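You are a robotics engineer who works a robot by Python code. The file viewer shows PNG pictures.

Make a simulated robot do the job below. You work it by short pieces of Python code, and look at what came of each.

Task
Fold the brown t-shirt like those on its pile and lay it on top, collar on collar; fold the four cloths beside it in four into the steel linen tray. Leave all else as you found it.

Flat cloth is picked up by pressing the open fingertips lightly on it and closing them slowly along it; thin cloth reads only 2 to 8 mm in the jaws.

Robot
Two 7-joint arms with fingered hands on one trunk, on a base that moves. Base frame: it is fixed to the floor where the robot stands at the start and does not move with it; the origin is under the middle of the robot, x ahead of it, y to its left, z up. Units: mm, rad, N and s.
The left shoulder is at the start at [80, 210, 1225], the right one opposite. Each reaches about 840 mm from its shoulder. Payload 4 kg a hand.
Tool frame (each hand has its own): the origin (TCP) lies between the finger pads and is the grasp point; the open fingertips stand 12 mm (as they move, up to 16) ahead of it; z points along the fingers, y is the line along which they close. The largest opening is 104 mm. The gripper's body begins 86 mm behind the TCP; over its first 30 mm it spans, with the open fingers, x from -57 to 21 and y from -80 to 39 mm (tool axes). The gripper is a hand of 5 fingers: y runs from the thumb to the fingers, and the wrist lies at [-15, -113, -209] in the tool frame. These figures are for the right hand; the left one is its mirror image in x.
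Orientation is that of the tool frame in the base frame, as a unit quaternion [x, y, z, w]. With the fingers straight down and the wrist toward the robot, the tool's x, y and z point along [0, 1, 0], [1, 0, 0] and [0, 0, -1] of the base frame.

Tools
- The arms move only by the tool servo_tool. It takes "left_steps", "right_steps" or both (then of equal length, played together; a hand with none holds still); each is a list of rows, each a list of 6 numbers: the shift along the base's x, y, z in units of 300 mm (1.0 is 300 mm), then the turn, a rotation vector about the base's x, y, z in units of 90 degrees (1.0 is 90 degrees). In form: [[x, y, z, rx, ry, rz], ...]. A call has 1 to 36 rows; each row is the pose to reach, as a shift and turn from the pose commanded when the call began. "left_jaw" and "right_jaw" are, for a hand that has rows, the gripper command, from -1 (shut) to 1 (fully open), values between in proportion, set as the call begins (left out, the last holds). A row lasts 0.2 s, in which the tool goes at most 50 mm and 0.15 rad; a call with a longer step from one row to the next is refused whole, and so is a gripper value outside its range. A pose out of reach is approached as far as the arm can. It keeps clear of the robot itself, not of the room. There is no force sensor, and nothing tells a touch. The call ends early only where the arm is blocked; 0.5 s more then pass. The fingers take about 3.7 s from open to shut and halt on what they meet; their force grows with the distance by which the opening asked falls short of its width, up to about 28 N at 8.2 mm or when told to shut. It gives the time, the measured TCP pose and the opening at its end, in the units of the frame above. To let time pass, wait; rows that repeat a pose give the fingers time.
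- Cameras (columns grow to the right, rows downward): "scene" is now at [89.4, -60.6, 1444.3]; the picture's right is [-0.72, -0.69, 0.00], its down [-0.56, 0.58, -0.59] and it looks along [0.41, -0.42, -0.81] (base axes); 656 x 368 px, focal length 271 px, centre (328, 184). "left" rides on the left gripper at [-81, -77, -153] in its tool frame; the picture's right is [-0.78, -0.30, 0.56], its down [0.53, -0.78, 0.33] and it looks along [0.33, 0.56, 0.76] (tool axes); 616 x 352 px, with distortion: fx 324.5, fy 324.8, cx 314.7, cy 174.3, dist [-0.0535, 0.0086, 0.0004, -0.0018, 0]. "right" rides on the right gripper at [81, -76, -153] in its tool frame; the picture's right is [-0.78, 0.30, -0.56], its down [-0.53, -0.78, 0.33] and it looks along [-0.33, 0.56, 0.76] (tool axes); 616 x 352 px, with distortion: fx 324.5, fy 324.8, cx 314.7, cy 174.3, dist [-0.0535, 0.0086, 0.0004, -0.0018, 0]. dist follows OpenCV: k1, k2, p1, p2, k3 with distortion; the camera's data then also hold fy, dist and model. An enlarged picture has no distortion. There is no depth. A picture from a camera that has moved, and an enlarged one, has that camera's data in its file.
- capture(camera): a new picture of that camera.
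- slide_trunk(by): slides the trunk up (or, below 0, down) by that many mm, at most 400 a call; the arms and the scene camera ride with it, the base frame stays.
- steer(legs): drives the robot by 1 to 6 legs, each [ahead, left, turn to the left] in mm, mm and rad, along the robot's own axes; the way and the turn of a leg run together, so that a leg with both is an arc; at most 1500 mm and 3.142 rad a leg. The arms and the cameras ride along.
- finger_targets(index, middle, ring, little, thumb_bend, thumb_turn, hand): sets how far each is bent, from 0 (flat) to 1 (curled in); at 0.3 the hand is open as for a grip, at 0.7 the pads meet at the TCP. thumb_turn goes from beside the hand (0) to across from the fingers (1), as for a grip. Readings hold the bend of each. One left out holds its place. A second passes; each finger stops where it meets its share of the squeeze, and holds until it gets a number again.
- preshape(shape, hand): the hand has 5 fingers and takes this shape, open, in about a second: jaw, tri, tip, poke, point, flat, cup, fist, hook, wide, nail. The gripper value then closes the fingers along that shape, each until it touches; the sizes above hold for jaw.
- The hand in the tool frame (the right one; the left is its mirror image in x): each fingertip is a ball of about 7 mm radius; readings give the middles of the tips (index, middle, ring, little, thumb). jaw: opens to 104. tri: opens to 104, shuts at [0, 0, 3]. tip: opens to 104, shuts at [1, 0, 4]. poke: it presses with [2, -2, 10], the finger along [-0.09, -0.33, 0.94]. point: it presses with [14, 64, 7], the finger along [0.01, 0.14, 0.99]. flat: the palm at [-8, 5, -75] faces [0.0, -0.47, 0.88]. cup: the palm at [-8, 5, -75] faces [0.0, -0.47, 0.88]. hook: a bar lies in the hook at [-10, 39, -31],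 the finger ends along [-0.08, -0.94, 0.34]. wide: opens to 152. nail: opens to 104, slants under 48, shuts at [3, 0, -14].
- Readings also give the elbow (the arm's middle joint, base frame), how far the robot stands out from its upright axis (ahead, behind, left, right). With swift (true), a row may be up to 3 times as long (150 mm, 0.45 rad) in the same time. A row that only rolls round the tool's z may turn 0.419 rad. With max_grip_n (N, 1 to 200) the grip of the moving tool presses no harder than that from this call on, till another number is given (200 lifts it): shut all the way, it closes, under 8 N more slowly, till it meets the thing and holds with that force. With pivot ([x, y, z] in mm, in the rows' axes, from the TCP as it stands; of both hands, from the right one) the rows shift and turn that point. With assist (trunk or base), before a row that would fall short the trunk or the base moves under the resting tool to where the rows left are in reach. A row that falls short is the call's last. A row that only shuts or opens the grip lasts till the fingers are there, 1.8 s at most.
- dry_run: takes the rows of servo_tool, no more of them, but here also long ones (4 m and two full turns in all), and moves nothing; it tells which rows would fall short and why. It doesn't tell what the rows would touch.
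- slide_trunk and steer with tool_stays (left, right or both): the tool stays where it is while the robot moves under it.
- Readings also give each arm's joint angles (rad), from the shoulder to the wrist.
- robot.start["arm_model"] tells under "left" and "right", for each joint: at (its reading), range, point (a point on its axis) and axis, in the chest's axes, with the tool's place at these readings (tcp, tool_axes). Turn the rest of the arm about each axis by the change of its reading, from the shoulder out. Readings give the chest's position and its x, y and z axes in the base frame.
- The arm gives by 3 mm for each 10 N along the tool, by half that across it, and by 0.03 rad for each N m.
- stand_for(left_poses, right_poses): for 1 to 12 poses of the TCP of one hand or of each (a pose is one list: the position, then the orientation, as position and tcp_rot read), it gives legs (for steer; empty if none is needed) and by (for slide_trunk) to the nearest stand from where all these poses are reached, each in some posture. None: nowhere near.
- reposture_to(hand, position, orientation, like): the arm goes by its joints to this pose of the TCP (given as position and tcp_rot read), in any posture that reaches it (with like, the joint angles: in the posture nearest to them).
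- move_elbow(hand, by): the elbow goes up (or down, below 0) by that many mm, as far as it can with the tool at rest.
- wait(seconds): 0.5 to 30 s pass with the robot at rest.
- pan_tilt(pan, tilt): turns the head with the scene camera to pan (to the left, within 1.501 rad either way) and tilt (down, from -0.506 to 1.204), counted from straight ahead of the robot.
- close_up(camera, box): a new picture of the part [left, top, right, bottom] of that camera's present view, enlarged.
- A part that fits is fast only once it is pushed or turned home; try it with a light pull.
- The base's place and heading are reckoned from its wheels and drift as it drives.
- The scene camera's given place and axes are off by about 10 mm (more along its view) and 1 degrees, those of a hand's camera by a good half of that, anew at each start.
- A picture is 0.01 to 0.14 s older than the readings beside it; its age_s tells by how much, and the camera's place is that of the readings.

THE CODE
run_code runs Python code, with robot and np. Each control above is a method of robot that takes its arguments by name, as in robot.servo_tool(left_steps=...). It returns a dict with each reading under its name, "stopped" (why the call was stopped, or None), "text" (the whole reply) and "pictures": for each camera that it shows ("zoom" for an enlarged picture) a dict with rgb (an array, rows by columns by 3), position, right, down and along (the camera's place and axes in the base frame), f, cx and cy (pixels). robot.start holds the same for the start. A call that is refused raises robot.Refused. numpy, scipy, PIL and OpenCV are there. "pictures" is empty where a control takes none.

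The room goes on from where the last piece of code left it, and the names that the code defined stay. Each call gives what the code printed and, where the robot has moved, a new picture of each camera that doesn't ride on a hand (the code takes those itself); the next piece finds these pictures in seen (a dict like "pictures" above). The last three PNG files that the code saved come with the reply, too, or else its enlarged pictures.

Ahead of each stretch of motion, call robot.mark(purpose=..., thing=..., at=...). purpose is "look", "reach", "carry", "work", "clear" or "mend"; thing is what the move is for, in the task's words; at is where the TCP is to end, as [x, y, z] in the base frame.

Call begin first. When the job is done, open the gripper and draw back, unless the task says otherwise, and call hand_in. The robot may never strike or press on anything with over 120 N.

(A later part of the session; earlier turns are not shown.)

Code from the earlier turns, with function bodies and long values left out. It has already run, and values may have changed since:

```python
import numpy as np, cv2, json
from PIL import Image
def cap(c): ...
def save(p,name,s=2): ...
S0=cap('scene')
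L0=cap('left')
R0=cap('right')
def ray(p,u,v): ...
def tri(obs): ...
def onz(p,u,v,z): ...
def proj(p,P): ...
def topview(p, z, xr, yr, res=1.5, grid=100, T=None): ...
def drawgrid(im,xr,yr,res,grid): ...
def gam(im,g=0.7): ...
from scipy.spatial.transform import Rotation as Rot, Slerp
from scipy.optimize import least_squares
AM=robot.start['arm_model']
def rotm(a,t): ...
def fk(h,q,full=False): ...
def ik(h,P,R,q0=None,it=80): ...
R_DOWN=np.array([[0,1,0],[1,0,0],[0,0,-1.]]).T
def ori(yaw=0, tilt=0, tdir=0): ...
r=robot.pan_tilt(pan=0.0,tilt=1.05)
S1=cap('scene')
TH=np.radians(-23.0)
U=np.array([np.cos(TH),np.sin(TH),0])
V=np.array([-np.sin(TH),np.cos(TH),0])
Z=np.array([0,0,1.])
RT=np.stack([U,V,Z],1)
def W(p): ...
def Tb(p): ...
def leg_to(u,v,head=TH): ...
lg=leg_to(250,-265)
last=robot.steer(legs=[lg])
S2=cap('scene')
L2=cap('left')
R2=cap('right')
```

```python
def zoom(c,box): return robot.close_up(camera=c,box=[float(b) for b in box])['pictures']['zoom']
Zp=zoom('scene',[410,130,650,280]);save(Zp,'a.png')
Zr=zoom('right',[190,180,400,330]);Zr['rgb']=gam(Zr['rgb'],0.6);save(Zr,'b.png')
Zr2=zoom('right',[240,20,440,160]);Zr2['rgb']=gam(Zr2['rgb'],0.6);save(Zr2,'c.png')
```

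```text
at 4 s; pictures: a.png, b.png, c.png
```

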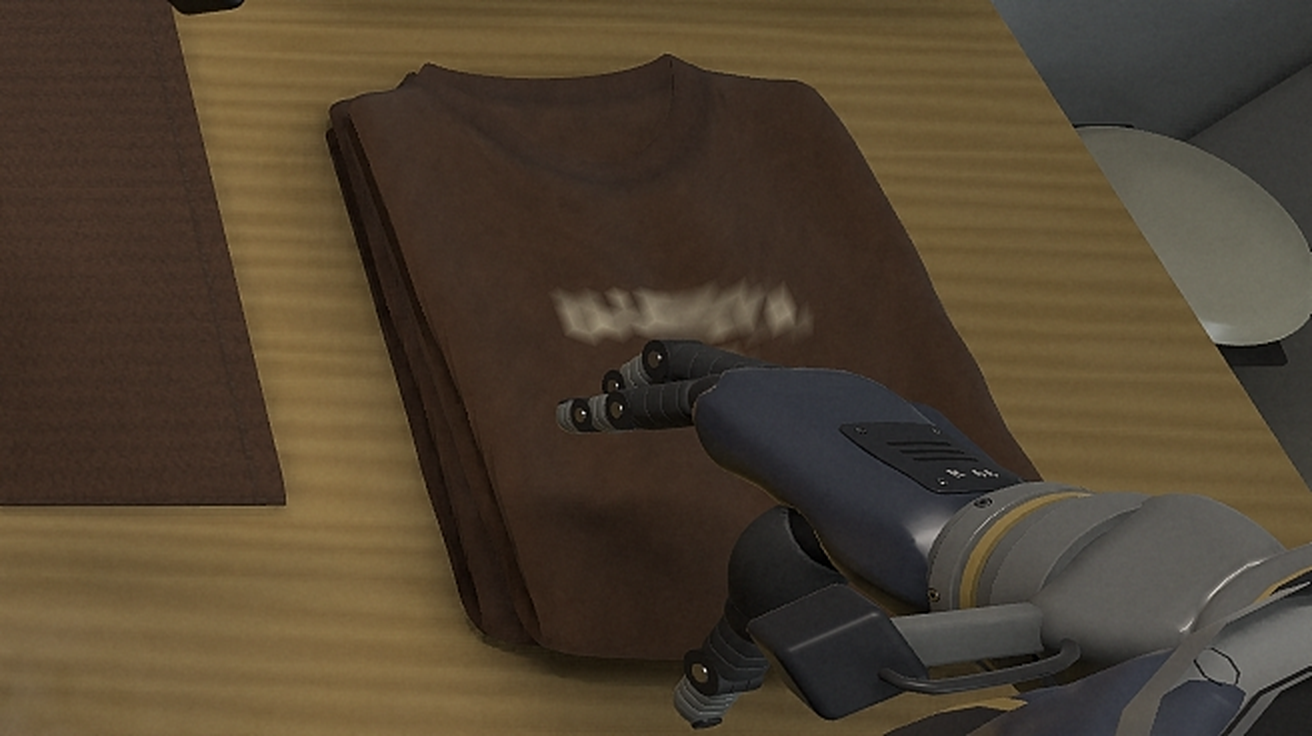

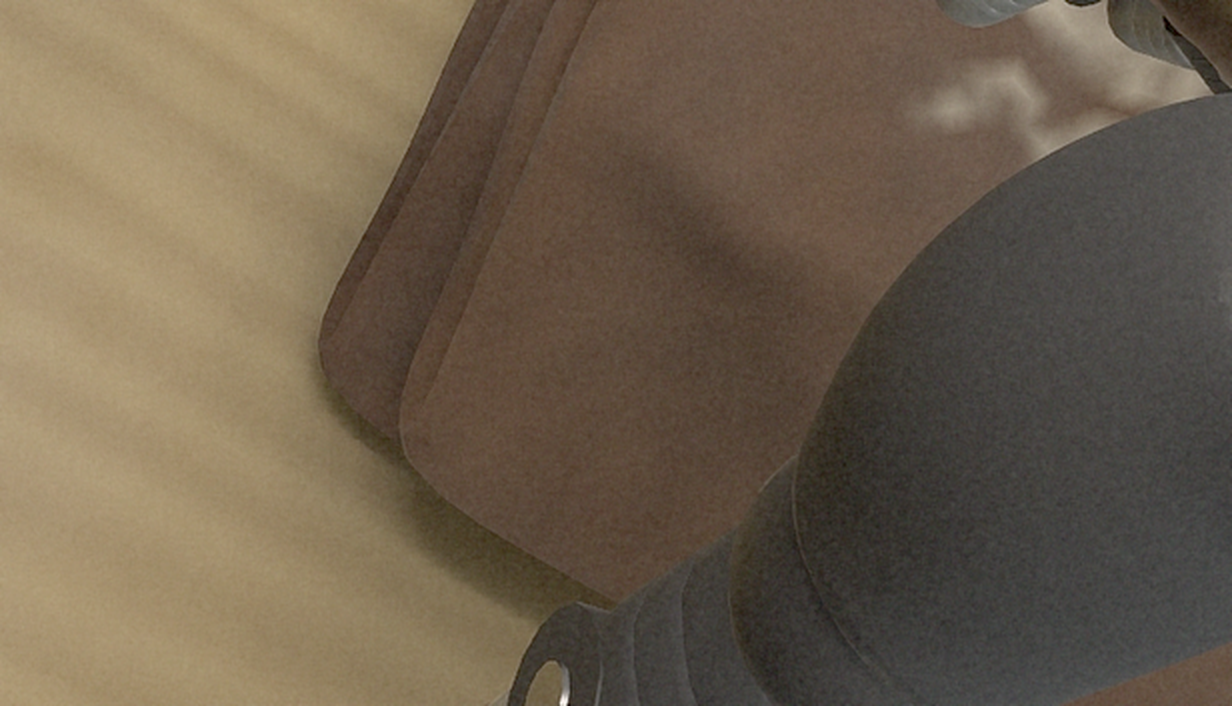

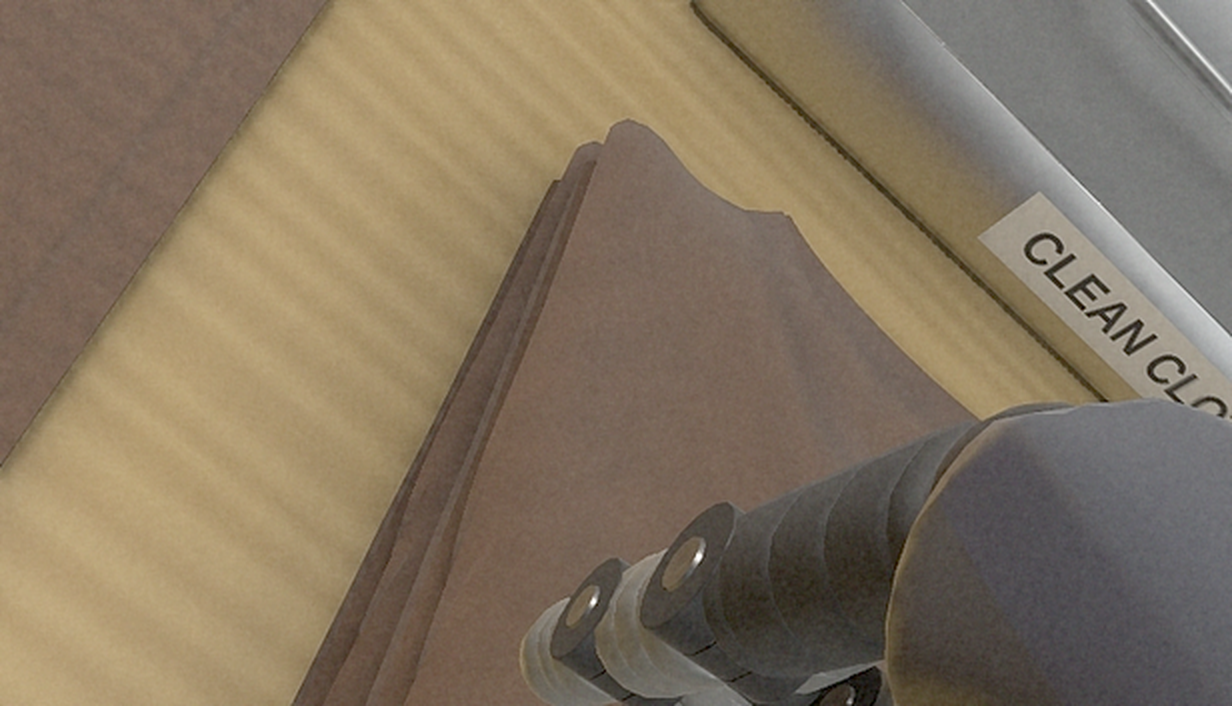

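```python
PICS={'S0':(S0,'scene',0),'S1':(S1,'scene',0),'L0':(L0,'left',0),'R0':(R0,'right',0),'S2':(S2,'scene',1),'L2':(L2,'left',1),'R2':(R2,'right',1)}
OBS={'B':{'S0':(317,191.5),'R0':(288.5,122.5),'S1':(464.5,199.5)},
'A':{'S0':(281.5,230.5),'L0':(584.5,203),'R0':(145,44),'S1':(409,207)},
'C':{'S0':(306,182),'R0':(302,95.5),'S1':(460,183)},
'D':{'S2':(446,233),'R2':(189,151)},
'E':{'S0':(356,71.5),'S1':(613,107),'S2':(415,96)},
'F':{'S0':(265.5,85),'R0':(451,20.5),'S1':(490,68),'S2':(300,85),'L2':(251,87)},
'F2':{'S0':(263.5,93),'R0':(439,18.5),'S1':(484,76),'S2':(294.5,96),'L2':(251,106)},
'G':{'L0':(392,32),'S2':(186,175),'L2':(168,333)},
'G2':{'S0':(197,139),'S1':(393.5,84),'S2':(199,134)},
'H':{'S0':(190,165.5),'L0':(371,23.5),'S2':(177,165),'L2':(157,325)},
'I':{'S0':(83.5,198),'L0':(240,87),'S1':(293.5,81.5),'S2':(73,168)},
'J':{'S0':(69,298),'S1':(249.5,142)},
}
def refine(p,u,v,w=5):
    g=p['rgb'][...,1].astype(np.float32)
    c=np.array([[[u,v]]],np.float32)
    cv2.cornerSubPix(g,c,(w,w),(-1,-1),(3,40,0.001))
    return c[0,0]
tiles=[]
for n,d in OBS.items():
    for k,(u,v) in list(d.items()):
        p=PICS[k][0];c=refine(p,u-.25,v-.25,4)
        if np.hypot(c[0]-u,c[1]-v)>2: c=np.array([u-.25,v-.25])
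        d[k]=(float(c[0]),float(c[1]))
        M=np.array([[6,0,72-6*c[0]],[0,6,72-6*c[1]]]);t=gam(cv2.warpAffine(p['rgb'],M,(144,144),flags=cv2.INTER_CUBIC))
        cv2.circle(t,(72,72),2,(0,255,255),-1);cv2.putText(t,n+' '+k,(2,12),0,0.45,(255,255,255),1);tiles.append(t)
while len(tiles)%9:tiles.append(np.zeros_like(tiles[0]))
Image.fromarray(np.vstack([np.hstack(tiles[i:i+9]) for i in range(0,len(tiles),9)])).save('a.png')
Zh=zoom('scene',[485,190,625,290]);save(Zh,'b.png')
print({k:v for k,v in Zh.items() if k!='rgb'})
```

```text
{'position': array([ 220. , -384.2, 1435.5]), 'right': array([-0.3927, -0.9196, -0.0015]), 'down': array([-0.7984,  0.3418, -0.4956]), 'along': array([ 0.4563, -0.1934, -0.8685]), 'f': 997.4, 'cx': -507.4, 'cy': -22.1, 'age_s': 0.038}
at 4 s; pictures: a.png, b.png
```

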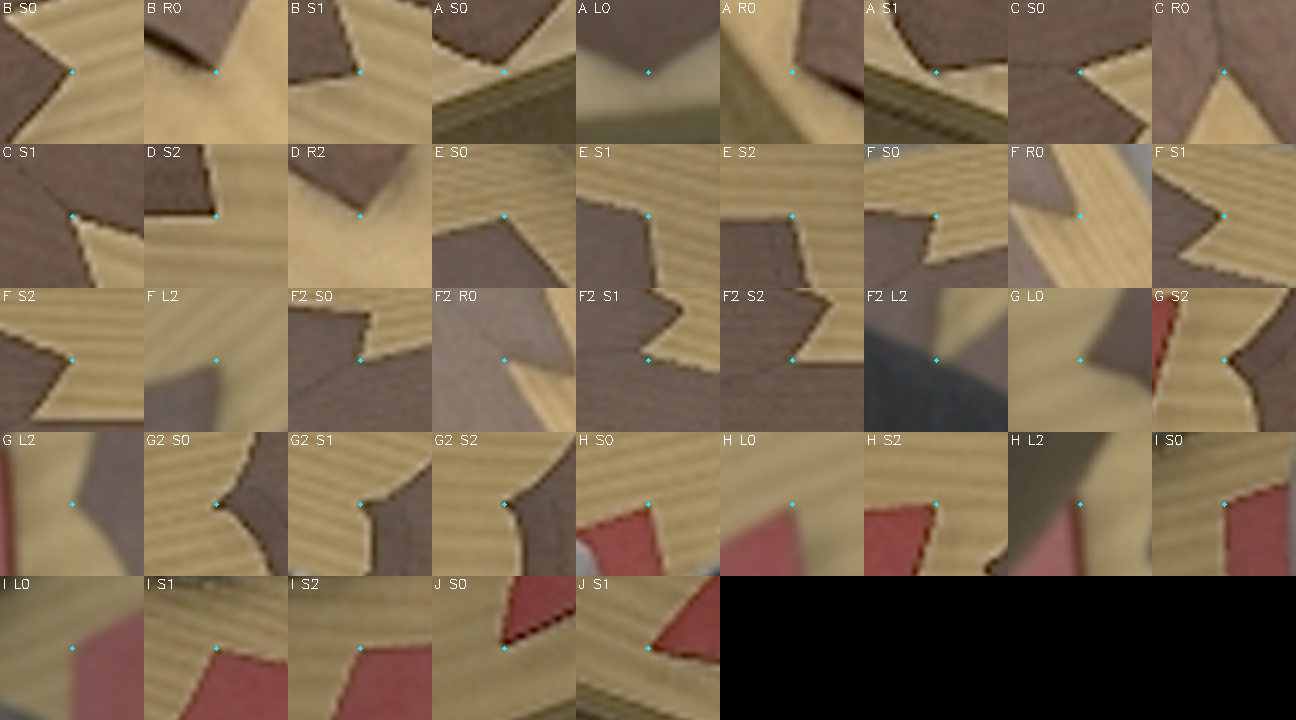

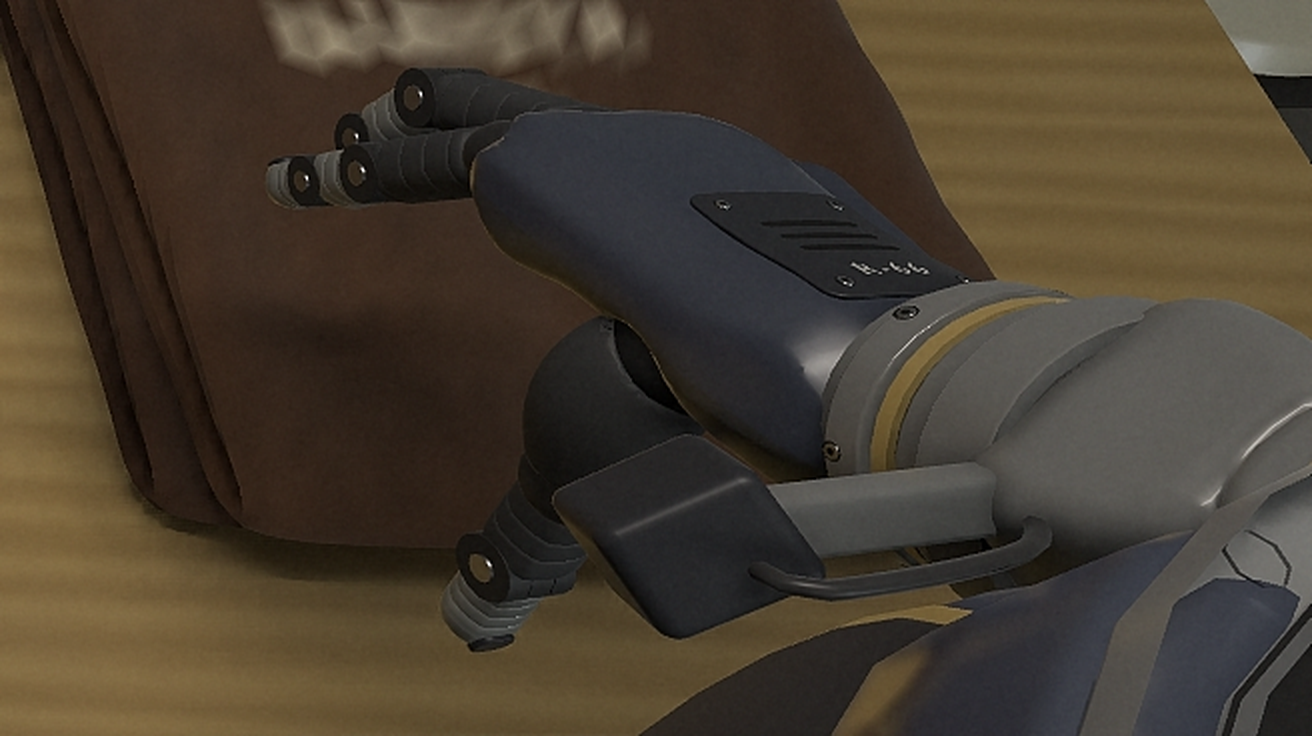

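```python
def corr(p,c):
    q=dict(p);Rc=np.stack([p['right'],p['down'],p['along']],1)
    q['position']=np.array(p['position'])+Rc@c[:3];R2_=Rc@Rot.from_rotvec(c[3:]).as_matrix()
    q['right'],q['down'],q['along']=R2_.T;return q
def tips(rd,h):
    R=Rot.from_quat(rd[h+'_tcp_rot']).as_matrix();return np.array(rd[h+'_position'])+np.array(rd[h+'_fingertips'])@R.T
tr,tl=tips(last,'right'),tips(last,'left')
FIX=[(Zh,'scene',tr[0],(142,91.5),5),(Zh,'scene',tr[4],(236,306),5),
     (R2,'right',tr[0],(332,150),2),(R2,'right',tr[1],(351,165.5),2),(R2,'right',tr[2],(372.5,176),2),
     (L2,'left',tl[0],(296,143.5),2),(L2,'left',tl[1],(278.5,156.5),2),(L2,'left',tl[2],(257,166),2),(L2,'left',tl[4],(351.5,327.5),3)]
for p,c,P,uv,s in FIX: print(c,proj(p,P).round(1),uv)
names=list(OBS)
def ba():
    x0=np.r_[830,np.zeros(18),np.zeros(3),np.concatenate([onz(PICS[list(OBS[n])[0]][0],*list(OBS[n].values())[0],830)[:2] for n in names])]
    def res(x):
        z=x[0];C={'scene':x[1:7],'left':x[7:13],'right':x[13:19]};b=x[19:22];r=[]
        for i,n in enumerate(names):
            P=np.r_[x[22+2*i:24+2*i],z+(0 if n in 'HIJ' else 2)]
            for k,uv in OBS[n].items():
                p,c,st=PICS[k];Q=P
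                if st==0: Q=rotm(Z,b[2])@P+np.r_[b[:2],0]
                r+=list((proj(corr(p,C[c]),Q)-uv)/0.8)
        for p,c,P,uv,s in FIX: r+=list((proj(corr(p,C[c]),P)-uv)/s)
        r+=list(C['scene']/np.r_[6,6,10,[.012]*3])+list(C['left']/np.r_[4,4,6,[.007]*3])+list(C['right']/np.r_[4,4,6,[.007]*3])+list(b/np.r_[8,8,.01])
        return np.array(r)
    s=least_squares(res,x0,x_scale='jac',loss='soft_l1');cov=np.linalg.inv(s.jac.T@s.jac)
    return s,np.sqrt(np.diag(cov))
s,sd=ba();np.set_printoptions(suppress=True,precision=3,linewidth=160)
print(s.cost,s.x[0],sd[0]);print(s.x[1:19].reshape(3,6));print(sd[1:19].reshape(3,6));print(s.x[19:22])
CAL={'scene':s.x[1:7],'left':s.x[7:13],'right':s.x[13:19]}
for i,n in enumerate(names):print(n,Tb(np.r_[s.x[22+2*i:24+2*i],0])[:2].round(1),sd[22+2*i:24+2*i].round(1))
print(s.fun.round(1))
```

```text
scene [154.2  84.7] (142, 91.5)
scene [245.7 304.6] (236, 306)
right [332.5 156.1] (332, 150)
right [349.9 168.2] (351, 165.5)
right [371.3 180.2] (372.5, 176)
left [300.8 157.7] (296, 143.5)
left [281.6 170.5] (278.5, 156.5)
left [259.6 179.5] (257, 166)
left [355.2 344.7] (351.5, 327.5)
21.861464655637135 800.7228660064137 4.273828528918197
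[[ -4.916   1.445 -19.386   0.014  -0.004   0.   ]
 [  1.5     8.682  -2.049  -0.002   0.004   0.001]
 [  2.453   0.982  10.454  -0.008  -0.008  -0.   ]]
[[2.712 2.918 2.422 0.004 0.003 0.003]
 [1.329 1.331 2.583 0.005 0.005 0.003]
 [1.397 1.526 3.216 0.006 0.005 0.005]]
[ 2.596 -0.9   -0.003]
B [ 537.3 -161.3] [2.8 2.8]
A [451.2 -26.3] [2.4 3.6]
C [ 581.2 -142. ] [3.2 2.8]
D [ 582.1 -556. ] [1.9 2.2]
E [1078.8 -557.7] [6.7 4.8]
F [1130.1 -161.5] [7.7 2.7]
F2 [1079.4 -143.5] [7.2 2.6]
G [754.6 147. ] [4.6 3.8]
G2 [907.1 145. ] [6.3 4.1]
H [791.8 179.6] [5.3 4.1]
I [782.6 482.5] [6.2 6.6]
J [477.1 479.1] [4.9 6.9]
[-0.2 -0.4 -0.1  0.2 -0.3 -0.1 -0.6 -0.8  0.4  0.1  0.1 -0.1 -1.9  0.4  0.  -0.  -0.  -0.4  0.7  0.5 -0.5 -0.   0.1  0.1  0.5 -0.  -0.5 -0.2  0.3  0.  -0.1
 -0.2 -1.   0.1  0.3  0.3 -0.4 -0.4  0.3 -0.2  0.9 -0.5  0.4  0.2 -0.3 -1.3  0.7  0.  -0.6  0.9 -0.3 -1.1  0.  -0.2  0.3  1.  -0.2  0.5  0.5 -0.  -0.1 -0.2
  0.4  1.   0.   0.9 -0.   0.3 -0.4 -6.6 -0.3  0.3  0.1 -0.3 -0.1  0.   0.2  0.2 -0.3 -0.   0.4  0.3  1.   0.2 -0.  -0.1  0.1  0.5 -0.2 -0.8  0.3  0.2  0.7
  0.4 -0.1  0.5 -0.2  0.2 -0.4 -1.1 -0.8  0.2 -1.9  1.2 -0.3  0.   0.4  2.2 -0.3 -0.3  0.6  0.1  0.6  0.2  1.7 -1.2 -1.2 -0.   0.3 -0.1 -0.3]
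at 4 s; pictures: none, as the robot has not moved
```

```python
ZT=801.
def C(p,c): return corr(p,CAL[c])
cS,cR=C(Zp,'scene'),C(Zr2,'right')
P,e=tri([(cS,214.5,32),(cR,394,107)]);print('collar L',Tb(P),e)
P,e=tri([(cS,175,50),(cR,313,61)]);print('back left corner',Tb(P),e)
for n,uv in dict(colL=(214.5,32),colR=(334,27),BL=(175,50),BR=(404,41),FL=(268,322),F=(330,329),Rr=(520,240),Lm=(240,220)).items(): print(n,Tb(onz(cS,*uv,833)).round(0))
Image.fromarray(gam(topview(C(S2,'scene'),803,(400,1250),(-1100,650),1.4,T=W))).save('a.png')
Image.fromarray(gam(topview(cS,833,(450,900),(-1000,-550),0.6,50,T=W))).save('b.png')
print(Tb(np.r_[last['robot x, y, heading'][:2],0]),Tb(last['chest position']))
```

```text
collar L [ 849.683 -694.947  824.3  ] [0.0, 0.0]
back left corner [ 815.828 -635.663  833.9  ] [0.3, 0.3]
colL [ 843. -689.  833.]
colR [ 850. -832.  833.]
BL [ 816. -636.  833.]
BR [ 828. -906.  833.]
FL [ 502. -644.  833.]
F [ 496. -698.  833.]
Rr [ 582. -916.  833.]
Lm [ 604. -648.  833.]
[ 251.351 -264.3      0.   ] [ 248.347 -267.204 1224.5  ]
at 4 s; pictures: a.png, b.png
```

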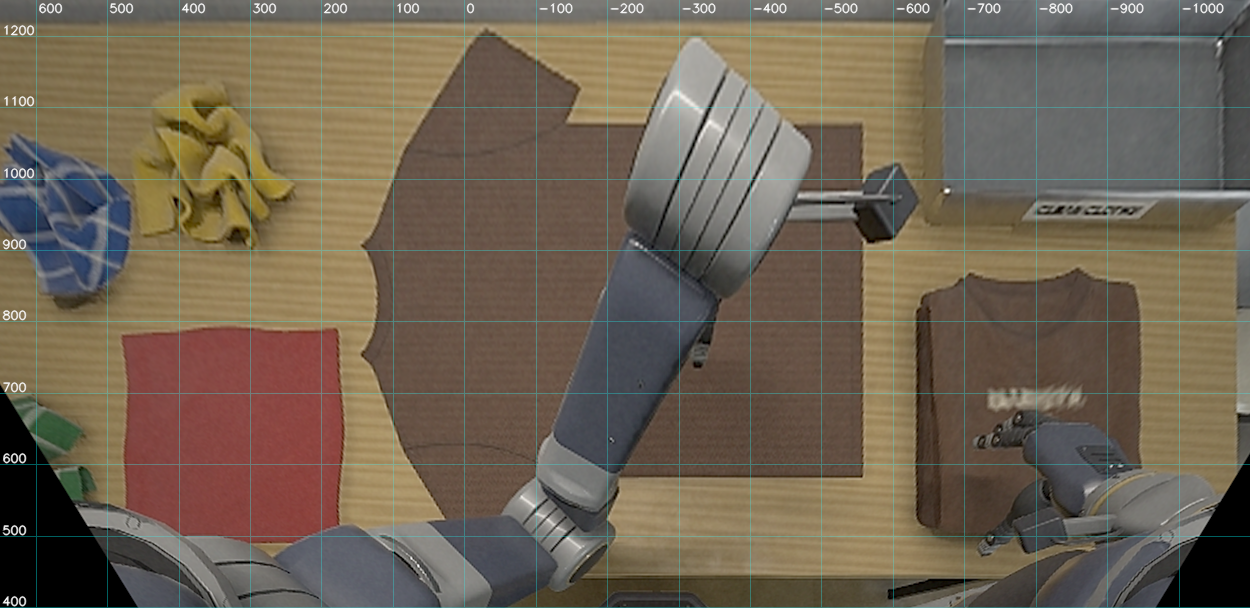

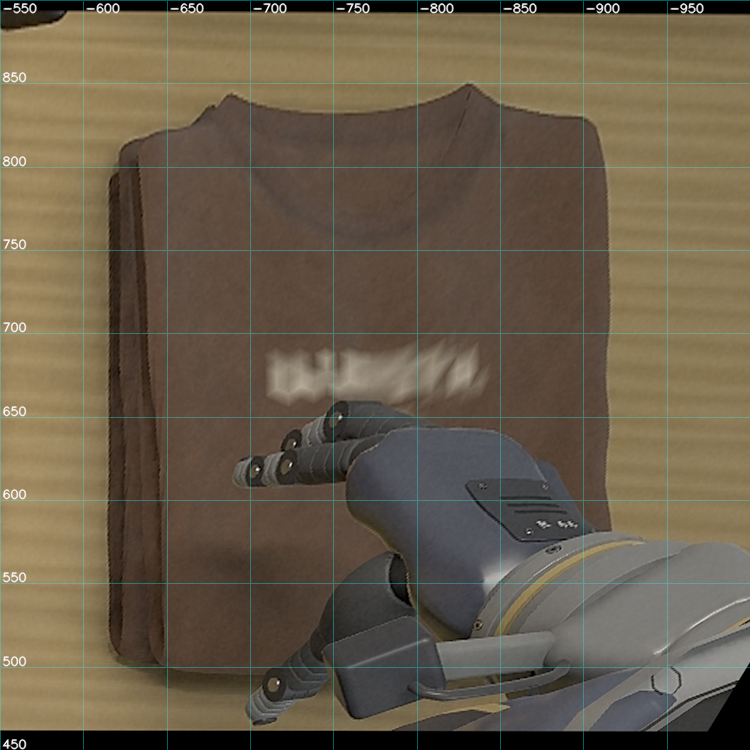

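```python
from scipy.interpolate import PchipInterpolator, CubicSpline
HS=('left','right');CMD={}
def meas(h,rd=None):
    rd=rd or last
    return Tb(rd[h+'_position']),RT.T@Rot.from_quat(rd[h+'_tcp_rot']).as_matrix()
def sync(hs=HS):
    for h in hs: CMD[h]=meas(h)
sync()
def jv(o): return float(np.clip(-1+2*o/104.,-1,1))
def dense(h,wps,N=200):
    P=[CMD[h][0]];R=[CMD[h][1]]
    for w in wps:
        if isinstance(w,tuple) and len(w)==2: P.append(np.array(w[0],float));R.append(R[-1] if w[1] is None else w[1])
        else: P.append(np.array(w,float));R.append(R[-1])
    return np.array(P),Rot.from_matrix(np.array(R))
def plan(paths,v=35,w=0.12,ease=True,n=None):
    D={h:dense(h,p) for h,p in paths.items()};K=len(next(iter(D.values()))[0])
    seg=np.zeros(K-1)
    for P,R in D.values():
        assert len(P)==K
        seg=np.maximum(seg,np.maximum(np.linalg.norm(np.diff(P,axis=0),axis=1)/v,(R[1:]*R[:-1].inv()).magnitude()/w))
    seg=np.maximum(seg,1e-3);t=np.r_[0,np.cumsum(seg)]
    n0=n or max(1,int(np.ceil(t[-1]*(1.15 if ease else 1))))
    for n in range(n0,200):
        s=np.arange(1,n+1)/n
        if ease and n>=4:
            vv=np.minimum(1,np.minimum(np.arange(1,n+1),np.arange(n,0,-1))/2.5);s=np.cumsum(vv)/vv.sum()
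        s=np.minimum(s*t[-1],t[-1]);out={};ok=True
        for h,(P,R) in D.items():
            p=PchipInterpolator(t,P)(s);r=Slerp(t,R)(s);out[h]=(p,r)
            dp=np.linalg.norm(np.diff(np.vstack([P[0],p]),axis=0),axis=1);ra=Rot.concatenate([R[0],r]);dr=(ra[1:]*ra[:-1].inv()).magnitude()
            if dp.max()>49 or dr.max()>0.147: ok=False
        if ok: return out
def rows_of(h,p,r):
    P0,R0_=CMD[h]
    rv=(r*Rot.from_matrix(R0_).inv()).as_rotvec()
    return np.c_[W(p-P0)/300,W(rv)/(np.pi/2)].round(5).tolist()
def status(rd=None):
    rd=rd or last
    for h in HS:
        p,R=meas(h,rd);e=Rot.from_matrix(R@CMD[h][1].T).as_rotvec()
        print(h,p.round(1),'err',(p-CMD[h][0]).round(1),e.round(3),'open',rd[h+'_opening'],'elbow',Tb(rd[h+'_elbow']).round(0),'q',np.round(rd[h+'_joint angles'],2))
    print('t',rd['time'],'base',Tb(np.r_[rd['robot x, y, heading'][:2],0])[:2].round(0),round(np.degrees(rd['robot x, y, heading'][2]-TH),1),'chest z',rd['chest position'][2],'stopped',rd['stopped'])
def play(pl,jaw={},quiet=False,**kw):
    global last
    n=len(next(iter(pl.values()))[0]);i=0
    while i<n:
        j=min(n,i+36);a={}
        for h,(p,r) in pl.items():
            a[h+'_steps']=rows_of(h,p[i:j],r[i:j])
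            if i==0 and h in jaw: a[h+'_jaw']=jv(jaw[h])
        last=robot.servo_tool(**a,**kw)
        for h,(p,r) in pl.items(): CMD[h]=(p[j-1].copy(),r[j-1].as_matrix())
        if last['stopped'] or any(np.linalg.norm(meas(h)[0]-CMD[h][0])>15 for h in pl):
            print('!!',last['text']);status();raise RuntimeError('stopped/short')
        i=j
    if not quiet: status()
def dry(pl):
    n=len(next(iter(pl.values()))[0]);idx=np.unique(np.linspace(0,n-1,min(n,36)).astype(int))
    r=robot.dry_run(**{h+'_steps':rows_of(h,p[idx],r[idx]) for h,(p,r) in pl.items()});print(n,'rows:',r['text'][:900]);return r
def move(paths,jaw={},v=35,w=0.12,n=None,ease=True,quiet=False,**kw): play(plan(paths,v,w,ease,n),jaw,quiet,**kw)
def mark(purpose,thing,at): robot.mark(purpose=purpose,thing=thing,at=W(at).round(0).tolist())
D0=ori(0)
pl=plan({'left':[([560,-140,950],D0),([490,-38,875],D0)],'right':[([570,-575,925],D0),([612,-527,875],D0)]})
dry(pl)
```

```text
12 rows: left hand would fall short: row 8, 9, 10, 11, 12 (row 8: the arm would meet the robot's body; short by 24.0 mm and 0.0 rad; another posture of the arm reaches the last pose; with assist the robot looks for a place from which the rows are in reach)
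left fingertips at the last pose, as now bent (base frame): [[487.0, -253.0, 873.0], [494.0, -237.0, 872.0], [502.0, -222.0, 876.0], [505.0, -207.0, 895.0], [381.0, -201.0, 874.0]]
right fingertips at the last pose, as now bent (base frame): [[413.0, -740.0, 873.0], [407.0, -756.0, 872.0], [400.0, -771.0, 876.0], [392.0, -784.0, 895.0], [302.0, -699.0, 874.0]]
at 4 s; pictures: scene
```

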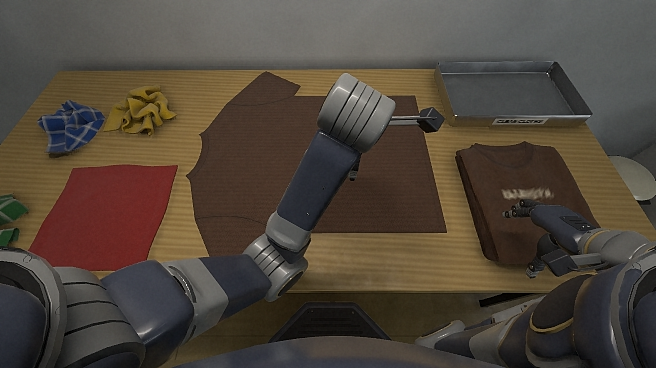

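```python
def tochest(P,R,rd=None):
    rd=rd or last;A=np.array(rd['chest axes']).T
    return A.T@(W(P)-np.array(rd['chest position'])),A.T@RT@R
def postures(h,P,R,n=60,seed=0,chest=False):
    if not chest: P,R=tochest(P,R)
    lo,hi=np.array(AM[h]['range']).T;rng=np.random.default_rng(seed);out=[]
    for i in range(n):
        q,ep,er,pts=ik(h,P,R,lo+(hi-lo)*(0.15+0.7*rng.random(7)),60)
        if ep<1 and er<.01 and all(np.abs(q-o[0]).max()>.3 for o in out): out.append((q,pts[3],np.minimum(q-lo,hi-q).min()))
    return sorted(out,key=lambda o:o[1][1])
for q,e,m in postures('left',np.array([490,-38,875]),D0): print(q.round(2),e.round(0),round(m,2))
print()
for q,e,m in postures('left',np.array([900,-38,900]),D0): print(q.round(2),e.round(0),round(m,2))
for wp in ([([620,-120,960],D0),([560,0,900],D0),([490,-38,875],D0)],[([600,-100,930],ori(-30)),([490,-38,875],ori(-30))]):
    dry(plan({'left':wp}))
```

```text
[ 1.5  -0.98 -0.33  2.49 -2.78  1.39  1.77] [  54.  -47. -152.] 0.07
[ 1.48 -0.97 -0.33  2.5   0.36 -1.39 -1.35] [  50.  -46. -153.] 0.07
[ 1.17 -0.9  -0.23  2.5   0.39 -1.29 -1.1 ] [ -23.  -14. -172.] 0.07
[ 0.8  -0.85 -0.09  2.49 -2.75  1.18  2.32] [ -89.   40. -182.] 0.07
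[ 0.48 -0.85  0.05  2.49 -2.77  1.09  2.57] [-133.  101. -184.] 0.07
[ 0.3  -0.86  0.12  2.5   0.34 -1.04 -0.43] [-150.  138. -181.] 0.07
[ 0.06 -0.89  0.21  2.49 -2.84  0.98  2.92] [-166.  191. -174.] 0.02
[-0.21 -0.95  0.3   2.5   0.22 -0.93  0.04] [-172.  258. -160.] 0.07
[-0.51 -1.04  0.38  2.5   0.1  -0.88  0.38] [-159.  335. -138.] 0.07
[-0.77 -1.13  0.42  2.5  -0.02 -0.87  0.7 ] [-128.  400. -111.] 0.02

[-0.54  1.3   1.61  1.19 -0.86 -0.96 -0.85] [316.  45. -79.] 0.86
[-0.54  1.21  1.47  1.19  2.38  1.02  2.37] [ 308.   51. -108.] 0.48
[-0.47  1.58  2.03  1.19  1.99  0.71  2.09] [338.  60.  12.] 0.53
[-0.48  1.02  1.16  1.19 -0.56 -1.14 -0.6 ] [ 293.   78. -164.] 0.86
[-0.35  1.75  2.35  1.19 -1.37 -0.52 -1.16] [349.  98.  67.] 0.21
[-0.32  1.77  2.4   1.19  1.74  0.49  1.97] [350. 106.  74.] 0.16
[-0.4   0.9   0.9   1.19  2.74  1.21  2.68] [ 282.  109. -195.] 0.12
[-0.27  0.81  0.62  1.19 -0.25 -1.25 -0.33] [ 274.  145. -218.] 0.76
[-0.1   0.75  0.31  1.19 -0.1  -1.27 -0.2 ] [ 267.  185. -232.] 0.74
[ 0.12  0.73 -0.09  1.19  0.08 -1.27 -0.04] [ 263.  236. -236.] 0.73
[ 0.3   0.76 -0.39  1.19  0.23 -1.25  0.09] [ 261.  275. -229.] 0.75
[ 0.41  1.82 -2.53  1.19  1.61 -0.33  0.98] [337. 336.  89.] 0.03
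[ 0.42  1.81 -2.52  1.19 -1.54  0.34 -2.16] [336. 338.  88.] 0.04
[ 0.55  0.91 -0.92  1.19 -2.65  1.17 -2.82] [ 265.  344. -194.] 0.18
[ 0.57  0.92 -0.96  1.19  0.52 -1.16  0.35] [ 266.  350. -190.] 0.85
[ 0.58  1.65 -2.15  1.19  1.31 -0.57  0.92] [319. 388.  34.] 0.41
[ 0.69  1.25 -1.53  1.19  0.88 -0.94  0.65] [285. 407. -96.] 0.92
15 rows: every row is in reach
left fingertips at the last pose, as now bent (base frame): [[487.0, -253.0, 873.0], [494.0, -237.0, 872.0], [502.0, -222.0, 876.0], [505.0, -207.0, 895.0], [381.0, -201.0, 874.0]]
13 rows: every row is in reach
left fingertips at the last pose, as now bent (base frame): [[466.0, -274.0, 873.0], [480.0, -265.0, 872.0], [494.0, -256.0, 876.0], [504.0, -244.0, 895.0], [400.0, -177.0, 874.0]]
at 4 s; pictures: scene
```

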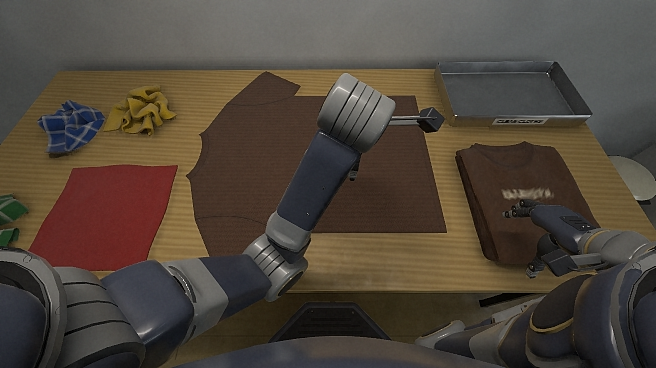

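```python
pl=plan({'left':[([620,-120,960],D0),([560,0,905],D0),([495,-35,870],D0)],'right':[([550,-595,932],D0),([590,-550,905],D0),([612,-527,870],D0)]})
r=dry(pl)
assert 'every row is in reach' in r['text']
mark('reach','brown t-shirt, near sleeve and near hem corner',[480,-35,815])
play(pl,jaw={'left':40,'right':40})
print(last['left_fingertips'],last['right_fingertips'])
S3=cap('scene');L3=cap('left');R3=cap('right');rd3=last
save(L3,'l.png');save(R3,'r.png')
Image.fromarray(gam(topview(C(S3,'scene'),803,(400,1250),(-1100,650),1.4,T=W))).save('a.png')
```

```text
15 rows: every row is in reach
left fingertips at the last pose, as now bent (base frame): [[492.0, -252.0, 868.0], [500.0, -237.0, 867.0], [508.0, -221.0, 871.0], [511.0, -206.0, 890.0], [387.0, -201.0, 869.0]]
right fingertips at the last pose, as now bent (base frame): [[413.0, -740.0, 868.0], [407.0, -756.0, 867.0], [400.0, -771.0, 871.0], [392.0, -784.0, 890.0], [302.0, -699.0, 869.0]]
left [493.7 -33.7 870.8] err [-1.3  1.3  0.8] [ 0.004  0.002 -0.002] open 40.5 elbow [  89.  -81. 1043.] q [ 0.09 -0.86  0.22  2.48  0.32 -1.   -0.26]
right [ 611.4 -525.7  870.5] err [-0.6  1.3  0.5] [-0.001  0.003 -0.   ] open 39.6 elbow [ 255. -440.  935.] q [ 0.49 -0.2  -0.12  2.21  0.21 -1.41 -0.35]
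t 7.8 base [ 251. -264.] -0.2 chest z 1224.5 stopped None
[[-5.9, 27.1, 3.9], [11.5, 26.9, 4.5], [27.2, 28.4, -0.1], [42.5, 30.3, -12.1], [-0.5, -27.4, 2.5]] [[6.8, 27.5, 3.7], [-10.9, 26.9, 2.8], [-26.7, 28.1, 0.1], [-43.0, 30.1, -12.6], [-0.2, -27.7, 3.6]]
at 8 s; pictures: scene, l.png, r.png, a.png
```

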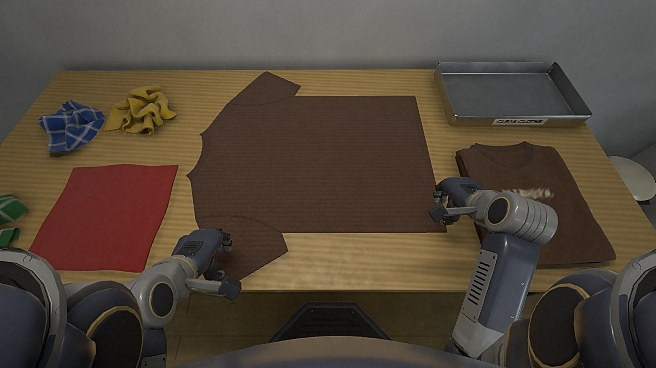

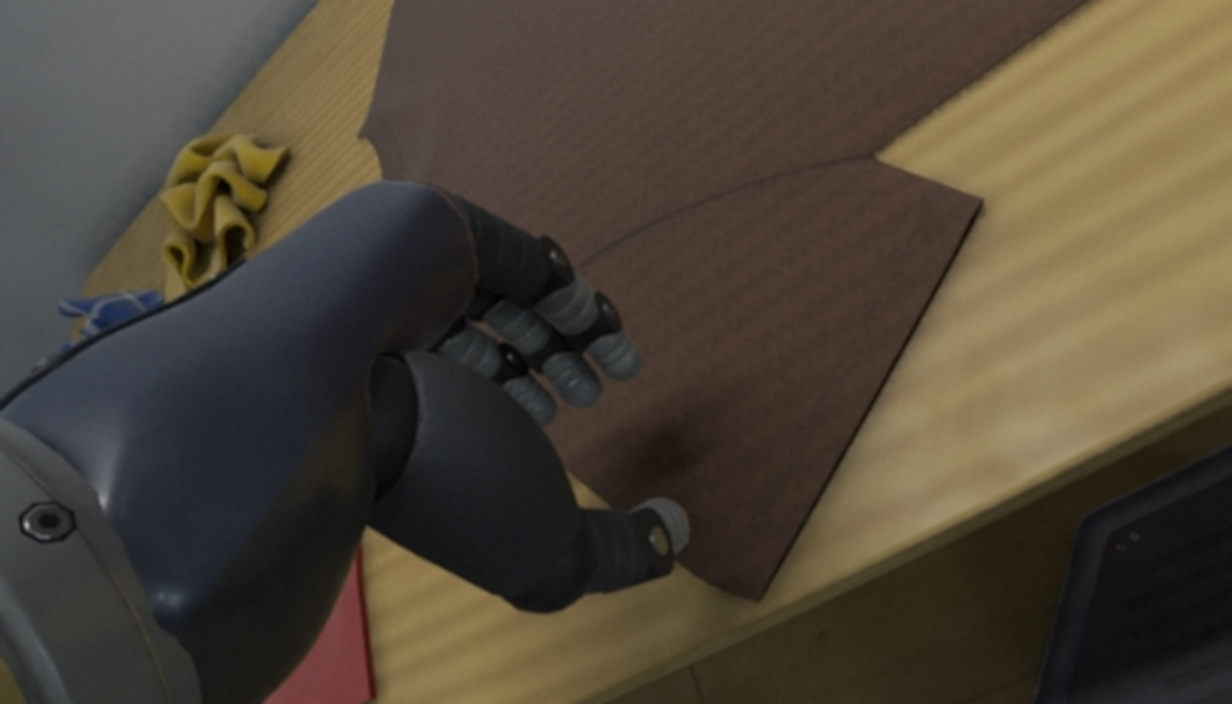

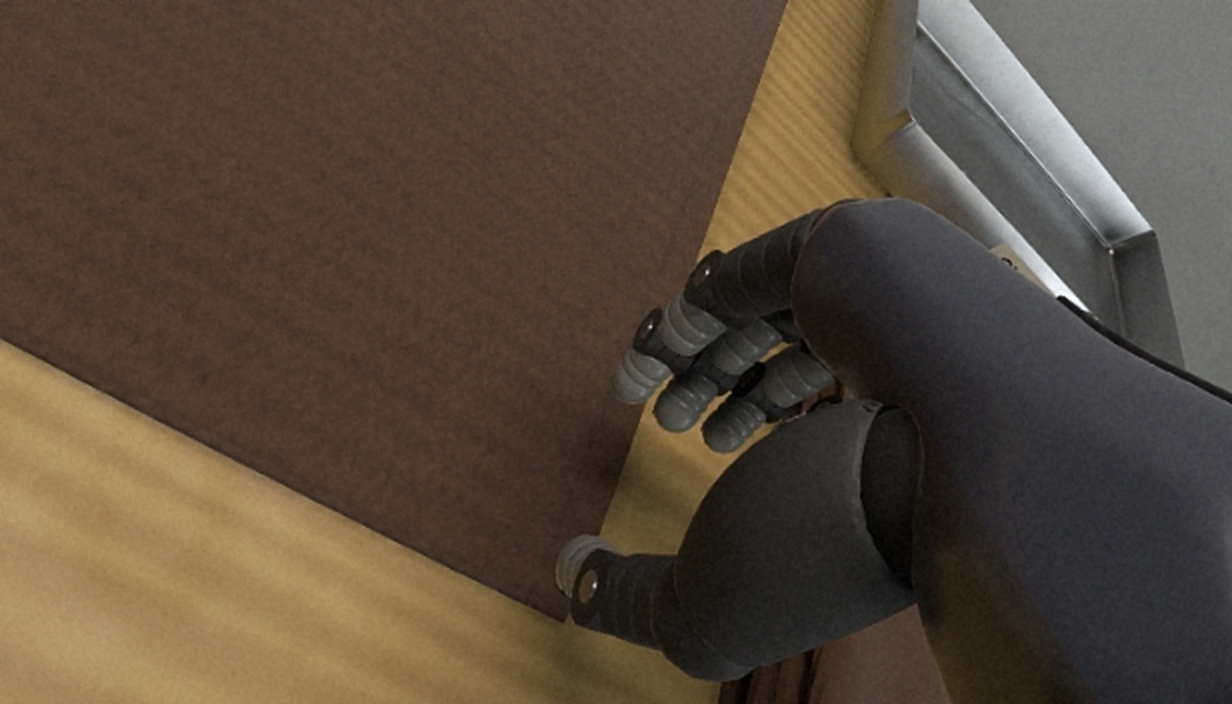

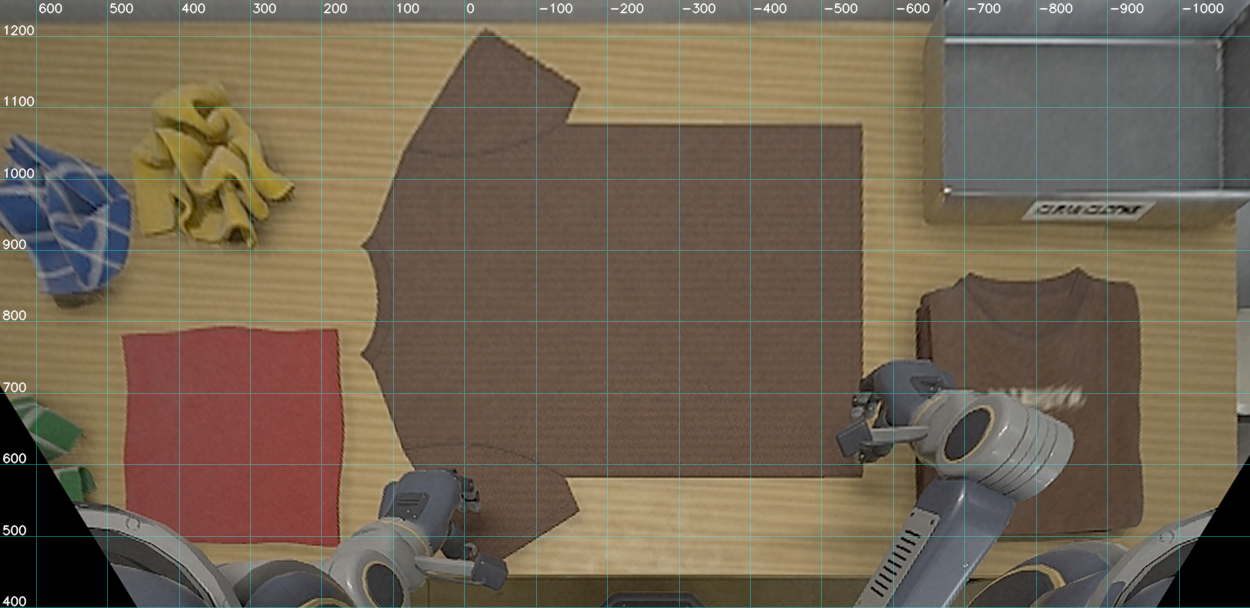

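```python
PICS.update({'S3':(S3,'scene',1),'L3':(L3,'left',1),'R3':(R3,'right',1)})
def add(n,k,u,v,ref=True):
    c=refine(PICS[k][0],u-.25,v-.25,4) if ref else np.array([u-.25,v-.25])
    if np.hypot(c[0]-u,c[1]-v)>2: c=np.array([u-.25,v-.25])
    OBS.setdefault(n,{})[k]=(float(c[0]),float(c[1]))
add('A','L3',380,300);add('B','L3',491.5,100);add('C','L3',437,78);add('G2','L3',178,68);add('B','S3',288,250);add('C','S3',283,232);add('D','R3',283.5,311.5,False)
OBS['H'].pop('L2')
tr,tl=tips(rd3,'right'),tips(rd3,'left')
FIX+=[(R3,'right',tr[0],(316.5,190.5),1.5),(R3,'right',tr[1],(338,204.5),1.5),(R3,'right',tr[2],(361.5,215),1.5),(R3,'right',tr[4],(292,281),2),
      (L3,'left',tl[0],(309.5,179),1.5),(L3,'left',tl[1],(289.5,193),1.5),(L3,'left',tl[2],(267,203),2),(L3,'left',tl[4],(330,263),2)]
s,sd=ba();print(s.cost,s.x[0],sd[0]);print(s.x[1:19].reshape(3,6));print(sd[1:19].reshape(3,6));print(s.x[19:22])
CAL={'scene':s.x[1:7],'left':s.x[7:13],'right':s.x[13:19]}
for i,n in enumerate(names):print(n,Tb(np.r_[s.x[22+2*i:24+2*i],0])[:2].round(1),sd[22+2*i:24+2*i].round(1))
print(s.fun.round(1))
```

```text
21.361353029057632 800.5636769881338 1.8997442962762476
[[ -3.244   2.862 -20.073   0.016  -0.006  -0.001]
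 [  1.864   8.768  -2.838  -0.002   0.003  -0.003]
 [  2.063   1.641  11.983  -0.006  -0.007  -0.   ]]
[[2.243 2.665 1.759 0.004 0.003 0.002]
 [0.839 0.969 1.469 0.004 0.003 0.003]
 [1.007 1.171 1.992 0.005 0.004 0.004]]
[ 4.501 -1.404 -0.003]
B [ 535.8 -161.7] [1.3 0.8]
A [449.8 -27.1] [1.2 0.8]
C [ 578.9 -142.8] [1.6 0.9]
D [ 582.7 -557.3] [1.  1.4]
E [1079.4 -557.3] [4.2 3.7]
F [1130.6 -160.6] [4.1 2.3]
F2 [1079.9 -142.7] [3.9 2.2]
G [753.5 147.5] [2.5 2. ]
G2 [905.3 146.5] [4. 2.]
H [792.9 180.7] [3.1 2. ]
I [780.9 484.1] [3.6 3. ]
J [473.9 479.4] [3.5 2.7]
[-0.2 -0.6 -0.   0.2 -0.3 -0.   0.   0.  -0.1  0.1 -0.5 -1.3  0.3  0.4  0.1 -0.4 -1.7  0.3  0.1 -0.1  0.4 -0.  -0.2  0.2  0.9  0.9 -1.  -0.2  0.5  1.  -0.2
 -0.2  1.1  0.4 -1.  -0.1  0.4  0.  -0.4 -0.4  0.3  0.2 -0.2 -0.3 -1.3 -0.1  0.2  0.1 -0.3 -0.3  0.6 -0.2  0.9 -0.6  0.2  0.  -0.3 -1.5  0.8  0.1 -0.3  0.8
 -0.1 -0.9  0.1 -0.  -0.   0.7 -0.3  0.6  0.2  0.1 -0.4  0.3 -0.  -0.6  0.2  0.2 -0.1  0.1  0.1 -0.3 -0.3 -0.   0.2 -0.3 -0.2  0.1  0.2  0.4 -0.3 -0.2  0.2
  0.5  0.8  0.2 -0.3 -0.1  0.3  0.3 -0.  -1.   0.5  0.1  0.6  0.4 -0.1  0.4 -0.2  0.1 -0.7 -1.3 -0.9 -1.   0.5  0.1 -0.1 -0.1  0.6  2.1  0.4  0.3  0.4  0.7
  0.1 -0.3 -0.1 -0.  -0.5  0.5 -2.   1.3 -0.5 -0.1  0.5  2.2 -0.5 -0.3  0.5 -0.4  0.5  0.4  2.  -0.8 -1.  -0.1  0.6 -0.2 -0.3]
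at 8 s; pictures: none, as the robot has not moved
```

```python
ZT=800.5
move({'left':[[485,-30,835],[484,-30,814]],'right':[[615,-528,835],[615,-528,814]]},v=14)
print(last['left_fingertips'],last['right_fingertips'],last['left_bend'],last['right_bend'])
def hz(h,box=None):
    box=box or ([220,130,420,300] if h=='left' else [230,140,430,310])
    z=zoom(h,box);return gam(z['rgb'],0.7)
def both(name='h.png'): Image.fromarray(np.hstack([hz('left'),hz('right')])).save(name)
both()
```

```text
left [483.3 -28.4 814.8] err [-0.7  1.6  0.8] [ 0.001  0.002 -0.004] open 40.5 elbow [  78.  -79. 1057.] q [ 0.08 -0.91  0.2   2.3   0.36 -0.78 -0.33]
right [ 613.8 -526.7  814.9] err [-1.2  1.3  0.9] [ 0.001  0.002 -0.   ] open 39.6 elbow [ 234. -429.  942.] q [ 0.48 -0.28 -0.1   2.06  0.22 -1.19 -0.42]
t 9.3 base [ 251. -264.] -0.2 chest z 1224.6 stopped None
[[-5.9, 27.1, 3.9], [11.5, 26.9, 4.5], [27.2, 28.4, -0.1], [42.5, 30.3, -12.1], [0.4, -28.3, 2.4]] [[6.8, 27.5, 3.7], [-10.9, 26.9, 2.8], [-26.7, 28.1, 0.1], [-43.0, 30.1, -12.6], [-0.2, -27.7, 3.6]] [0.55, 0.55, 0.55, 0.55, 0.54, 1.0] [0.55, 0.55, 0.55, 0.55, 0.55, 1.0]
at 9 s; pictures: scene, h.png
```

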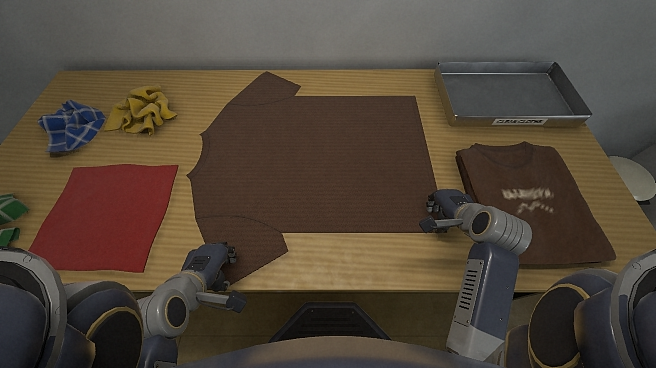

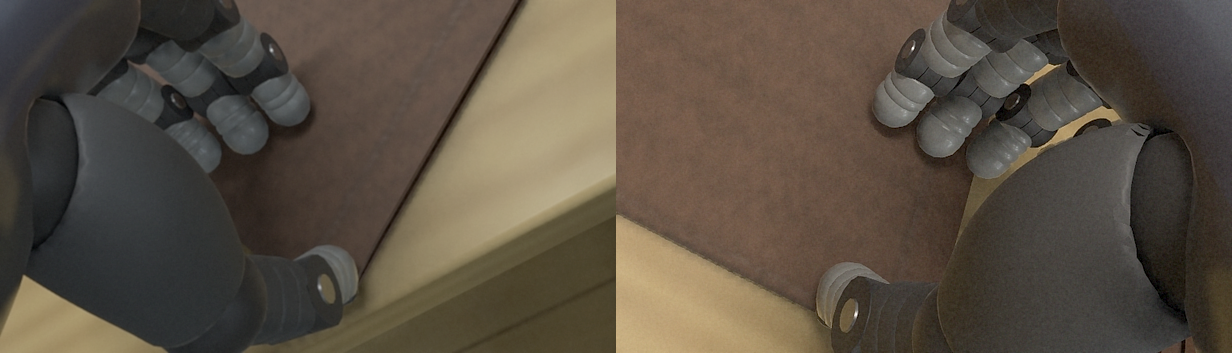

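```python
move({'left':[[484,-30,810]],'right':[[615,-528,810]]},n=2)
print(last['left_fingertips'],last['right_fingertips'],last['left_bend'],last['right_bend'])
both()
```

```text
left [483.1 -28.5 812.9] err [-0.9  1.5  2.9] [ 0.002 -0.001 -0.002] open 41.0 elbow [  78.  -79. 1057.] q [ 0.08 -0.92  0.2   2.29  0.36 -0.76 -0.34]
right [ 614.3 -526.7  813.2] err [-0.7  1.3  3.2] [ 0.001 -0.003 -0.   ] open 39.9 elbow [ 233. -429.  942.] q [ 0.48 -0.28 -0.1   2.06  0.23 -1.18 -0.42]
t 10.2 base [ 251. -264.] -0.2 chest z 1224.7 stopped None
[[-5.9, 27.1, 3.9], [10.7, 27.3, 2.8], [27.2, 28.4, -0.1], [42.5, 30.3, -12.1], [0.4, -28.3, 2.4]] [[6.8, 27.5, 3.7], [-11.5, 25.8, 4.0], [-26.7, 28.1, 0.1], [-43.0, 30.1, -12.6], [-0.2, -27.7, 3.6]] [0.55, 0.55, 0.55, 0.55, 0.54, 1.0] [0.55, 0.55, 0.55, 0.55, 0.55, 1.0]
at 10 s; pictures: scene, h.png
```

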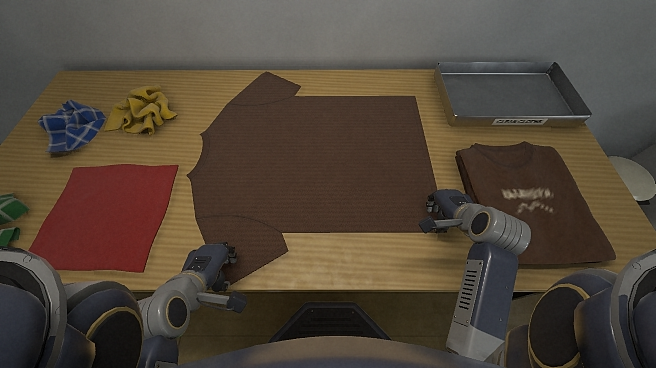

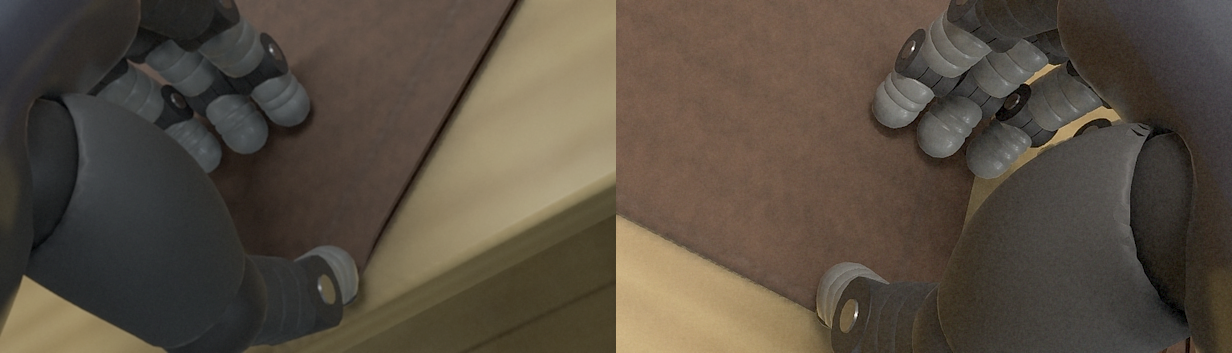

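```python
def hold(hs,n,jaw={},**kw):
    play({h:(np.tile(CMD[h][0],(n,1)),Rot.from_matrix(np.tile(CMD[h][1],(n,1,1)))) for h in hs},jaw,**kw)
hold(HS,1,{'left':0,'right':0})
print(last['left_fingertips'],last['right_fingertips'],last['left_bend'],last['right_bend'])
both()
```

```text
left [483.8 -28.6 813.7] err [-0.2  1.4  3.7] [ 0.002 -0.004 -0.002] open 23.4 elbow [  78.  -79. 1057.] q [ 0.08 -0.92  0.2   2.29  0.36 -0.76 -0.34]
right [ 615.2 -526.7  813.4] err [0.2 1.3 3.4] [ 0.001 -0.003 -0.   ] open 26.7 elbow [ 233. -429.  942.] q [ 0.48 -0.28 -0.1   2.06  0.23 -1.18 -0.42]
t 10.9 base [ 251. -264.] -0.2 chest z 1224.6 stopped None
[[-6.4, 19.0, 5.2], [11.0, 19.3, 3.7], [27.0, 19.0, -0.1], [43.6, 23.4, -12.3], [-0.1, -20.4, 3.1]] [[5.8, 20.4, 3.5], [-10.9, 18.8, 4.3], [-26.5, 20.0, 0.2], [-42.6, 23.0, -12.3], [-0.3, -21.4, 3.0]] [0.6, 0.61, 0.61, 0.6, 0.6, 1.0] [0.6, 0.61, 0.61, 0.6, 0.6, 1.0]
at 11 s; pictures: scene, h.png
```

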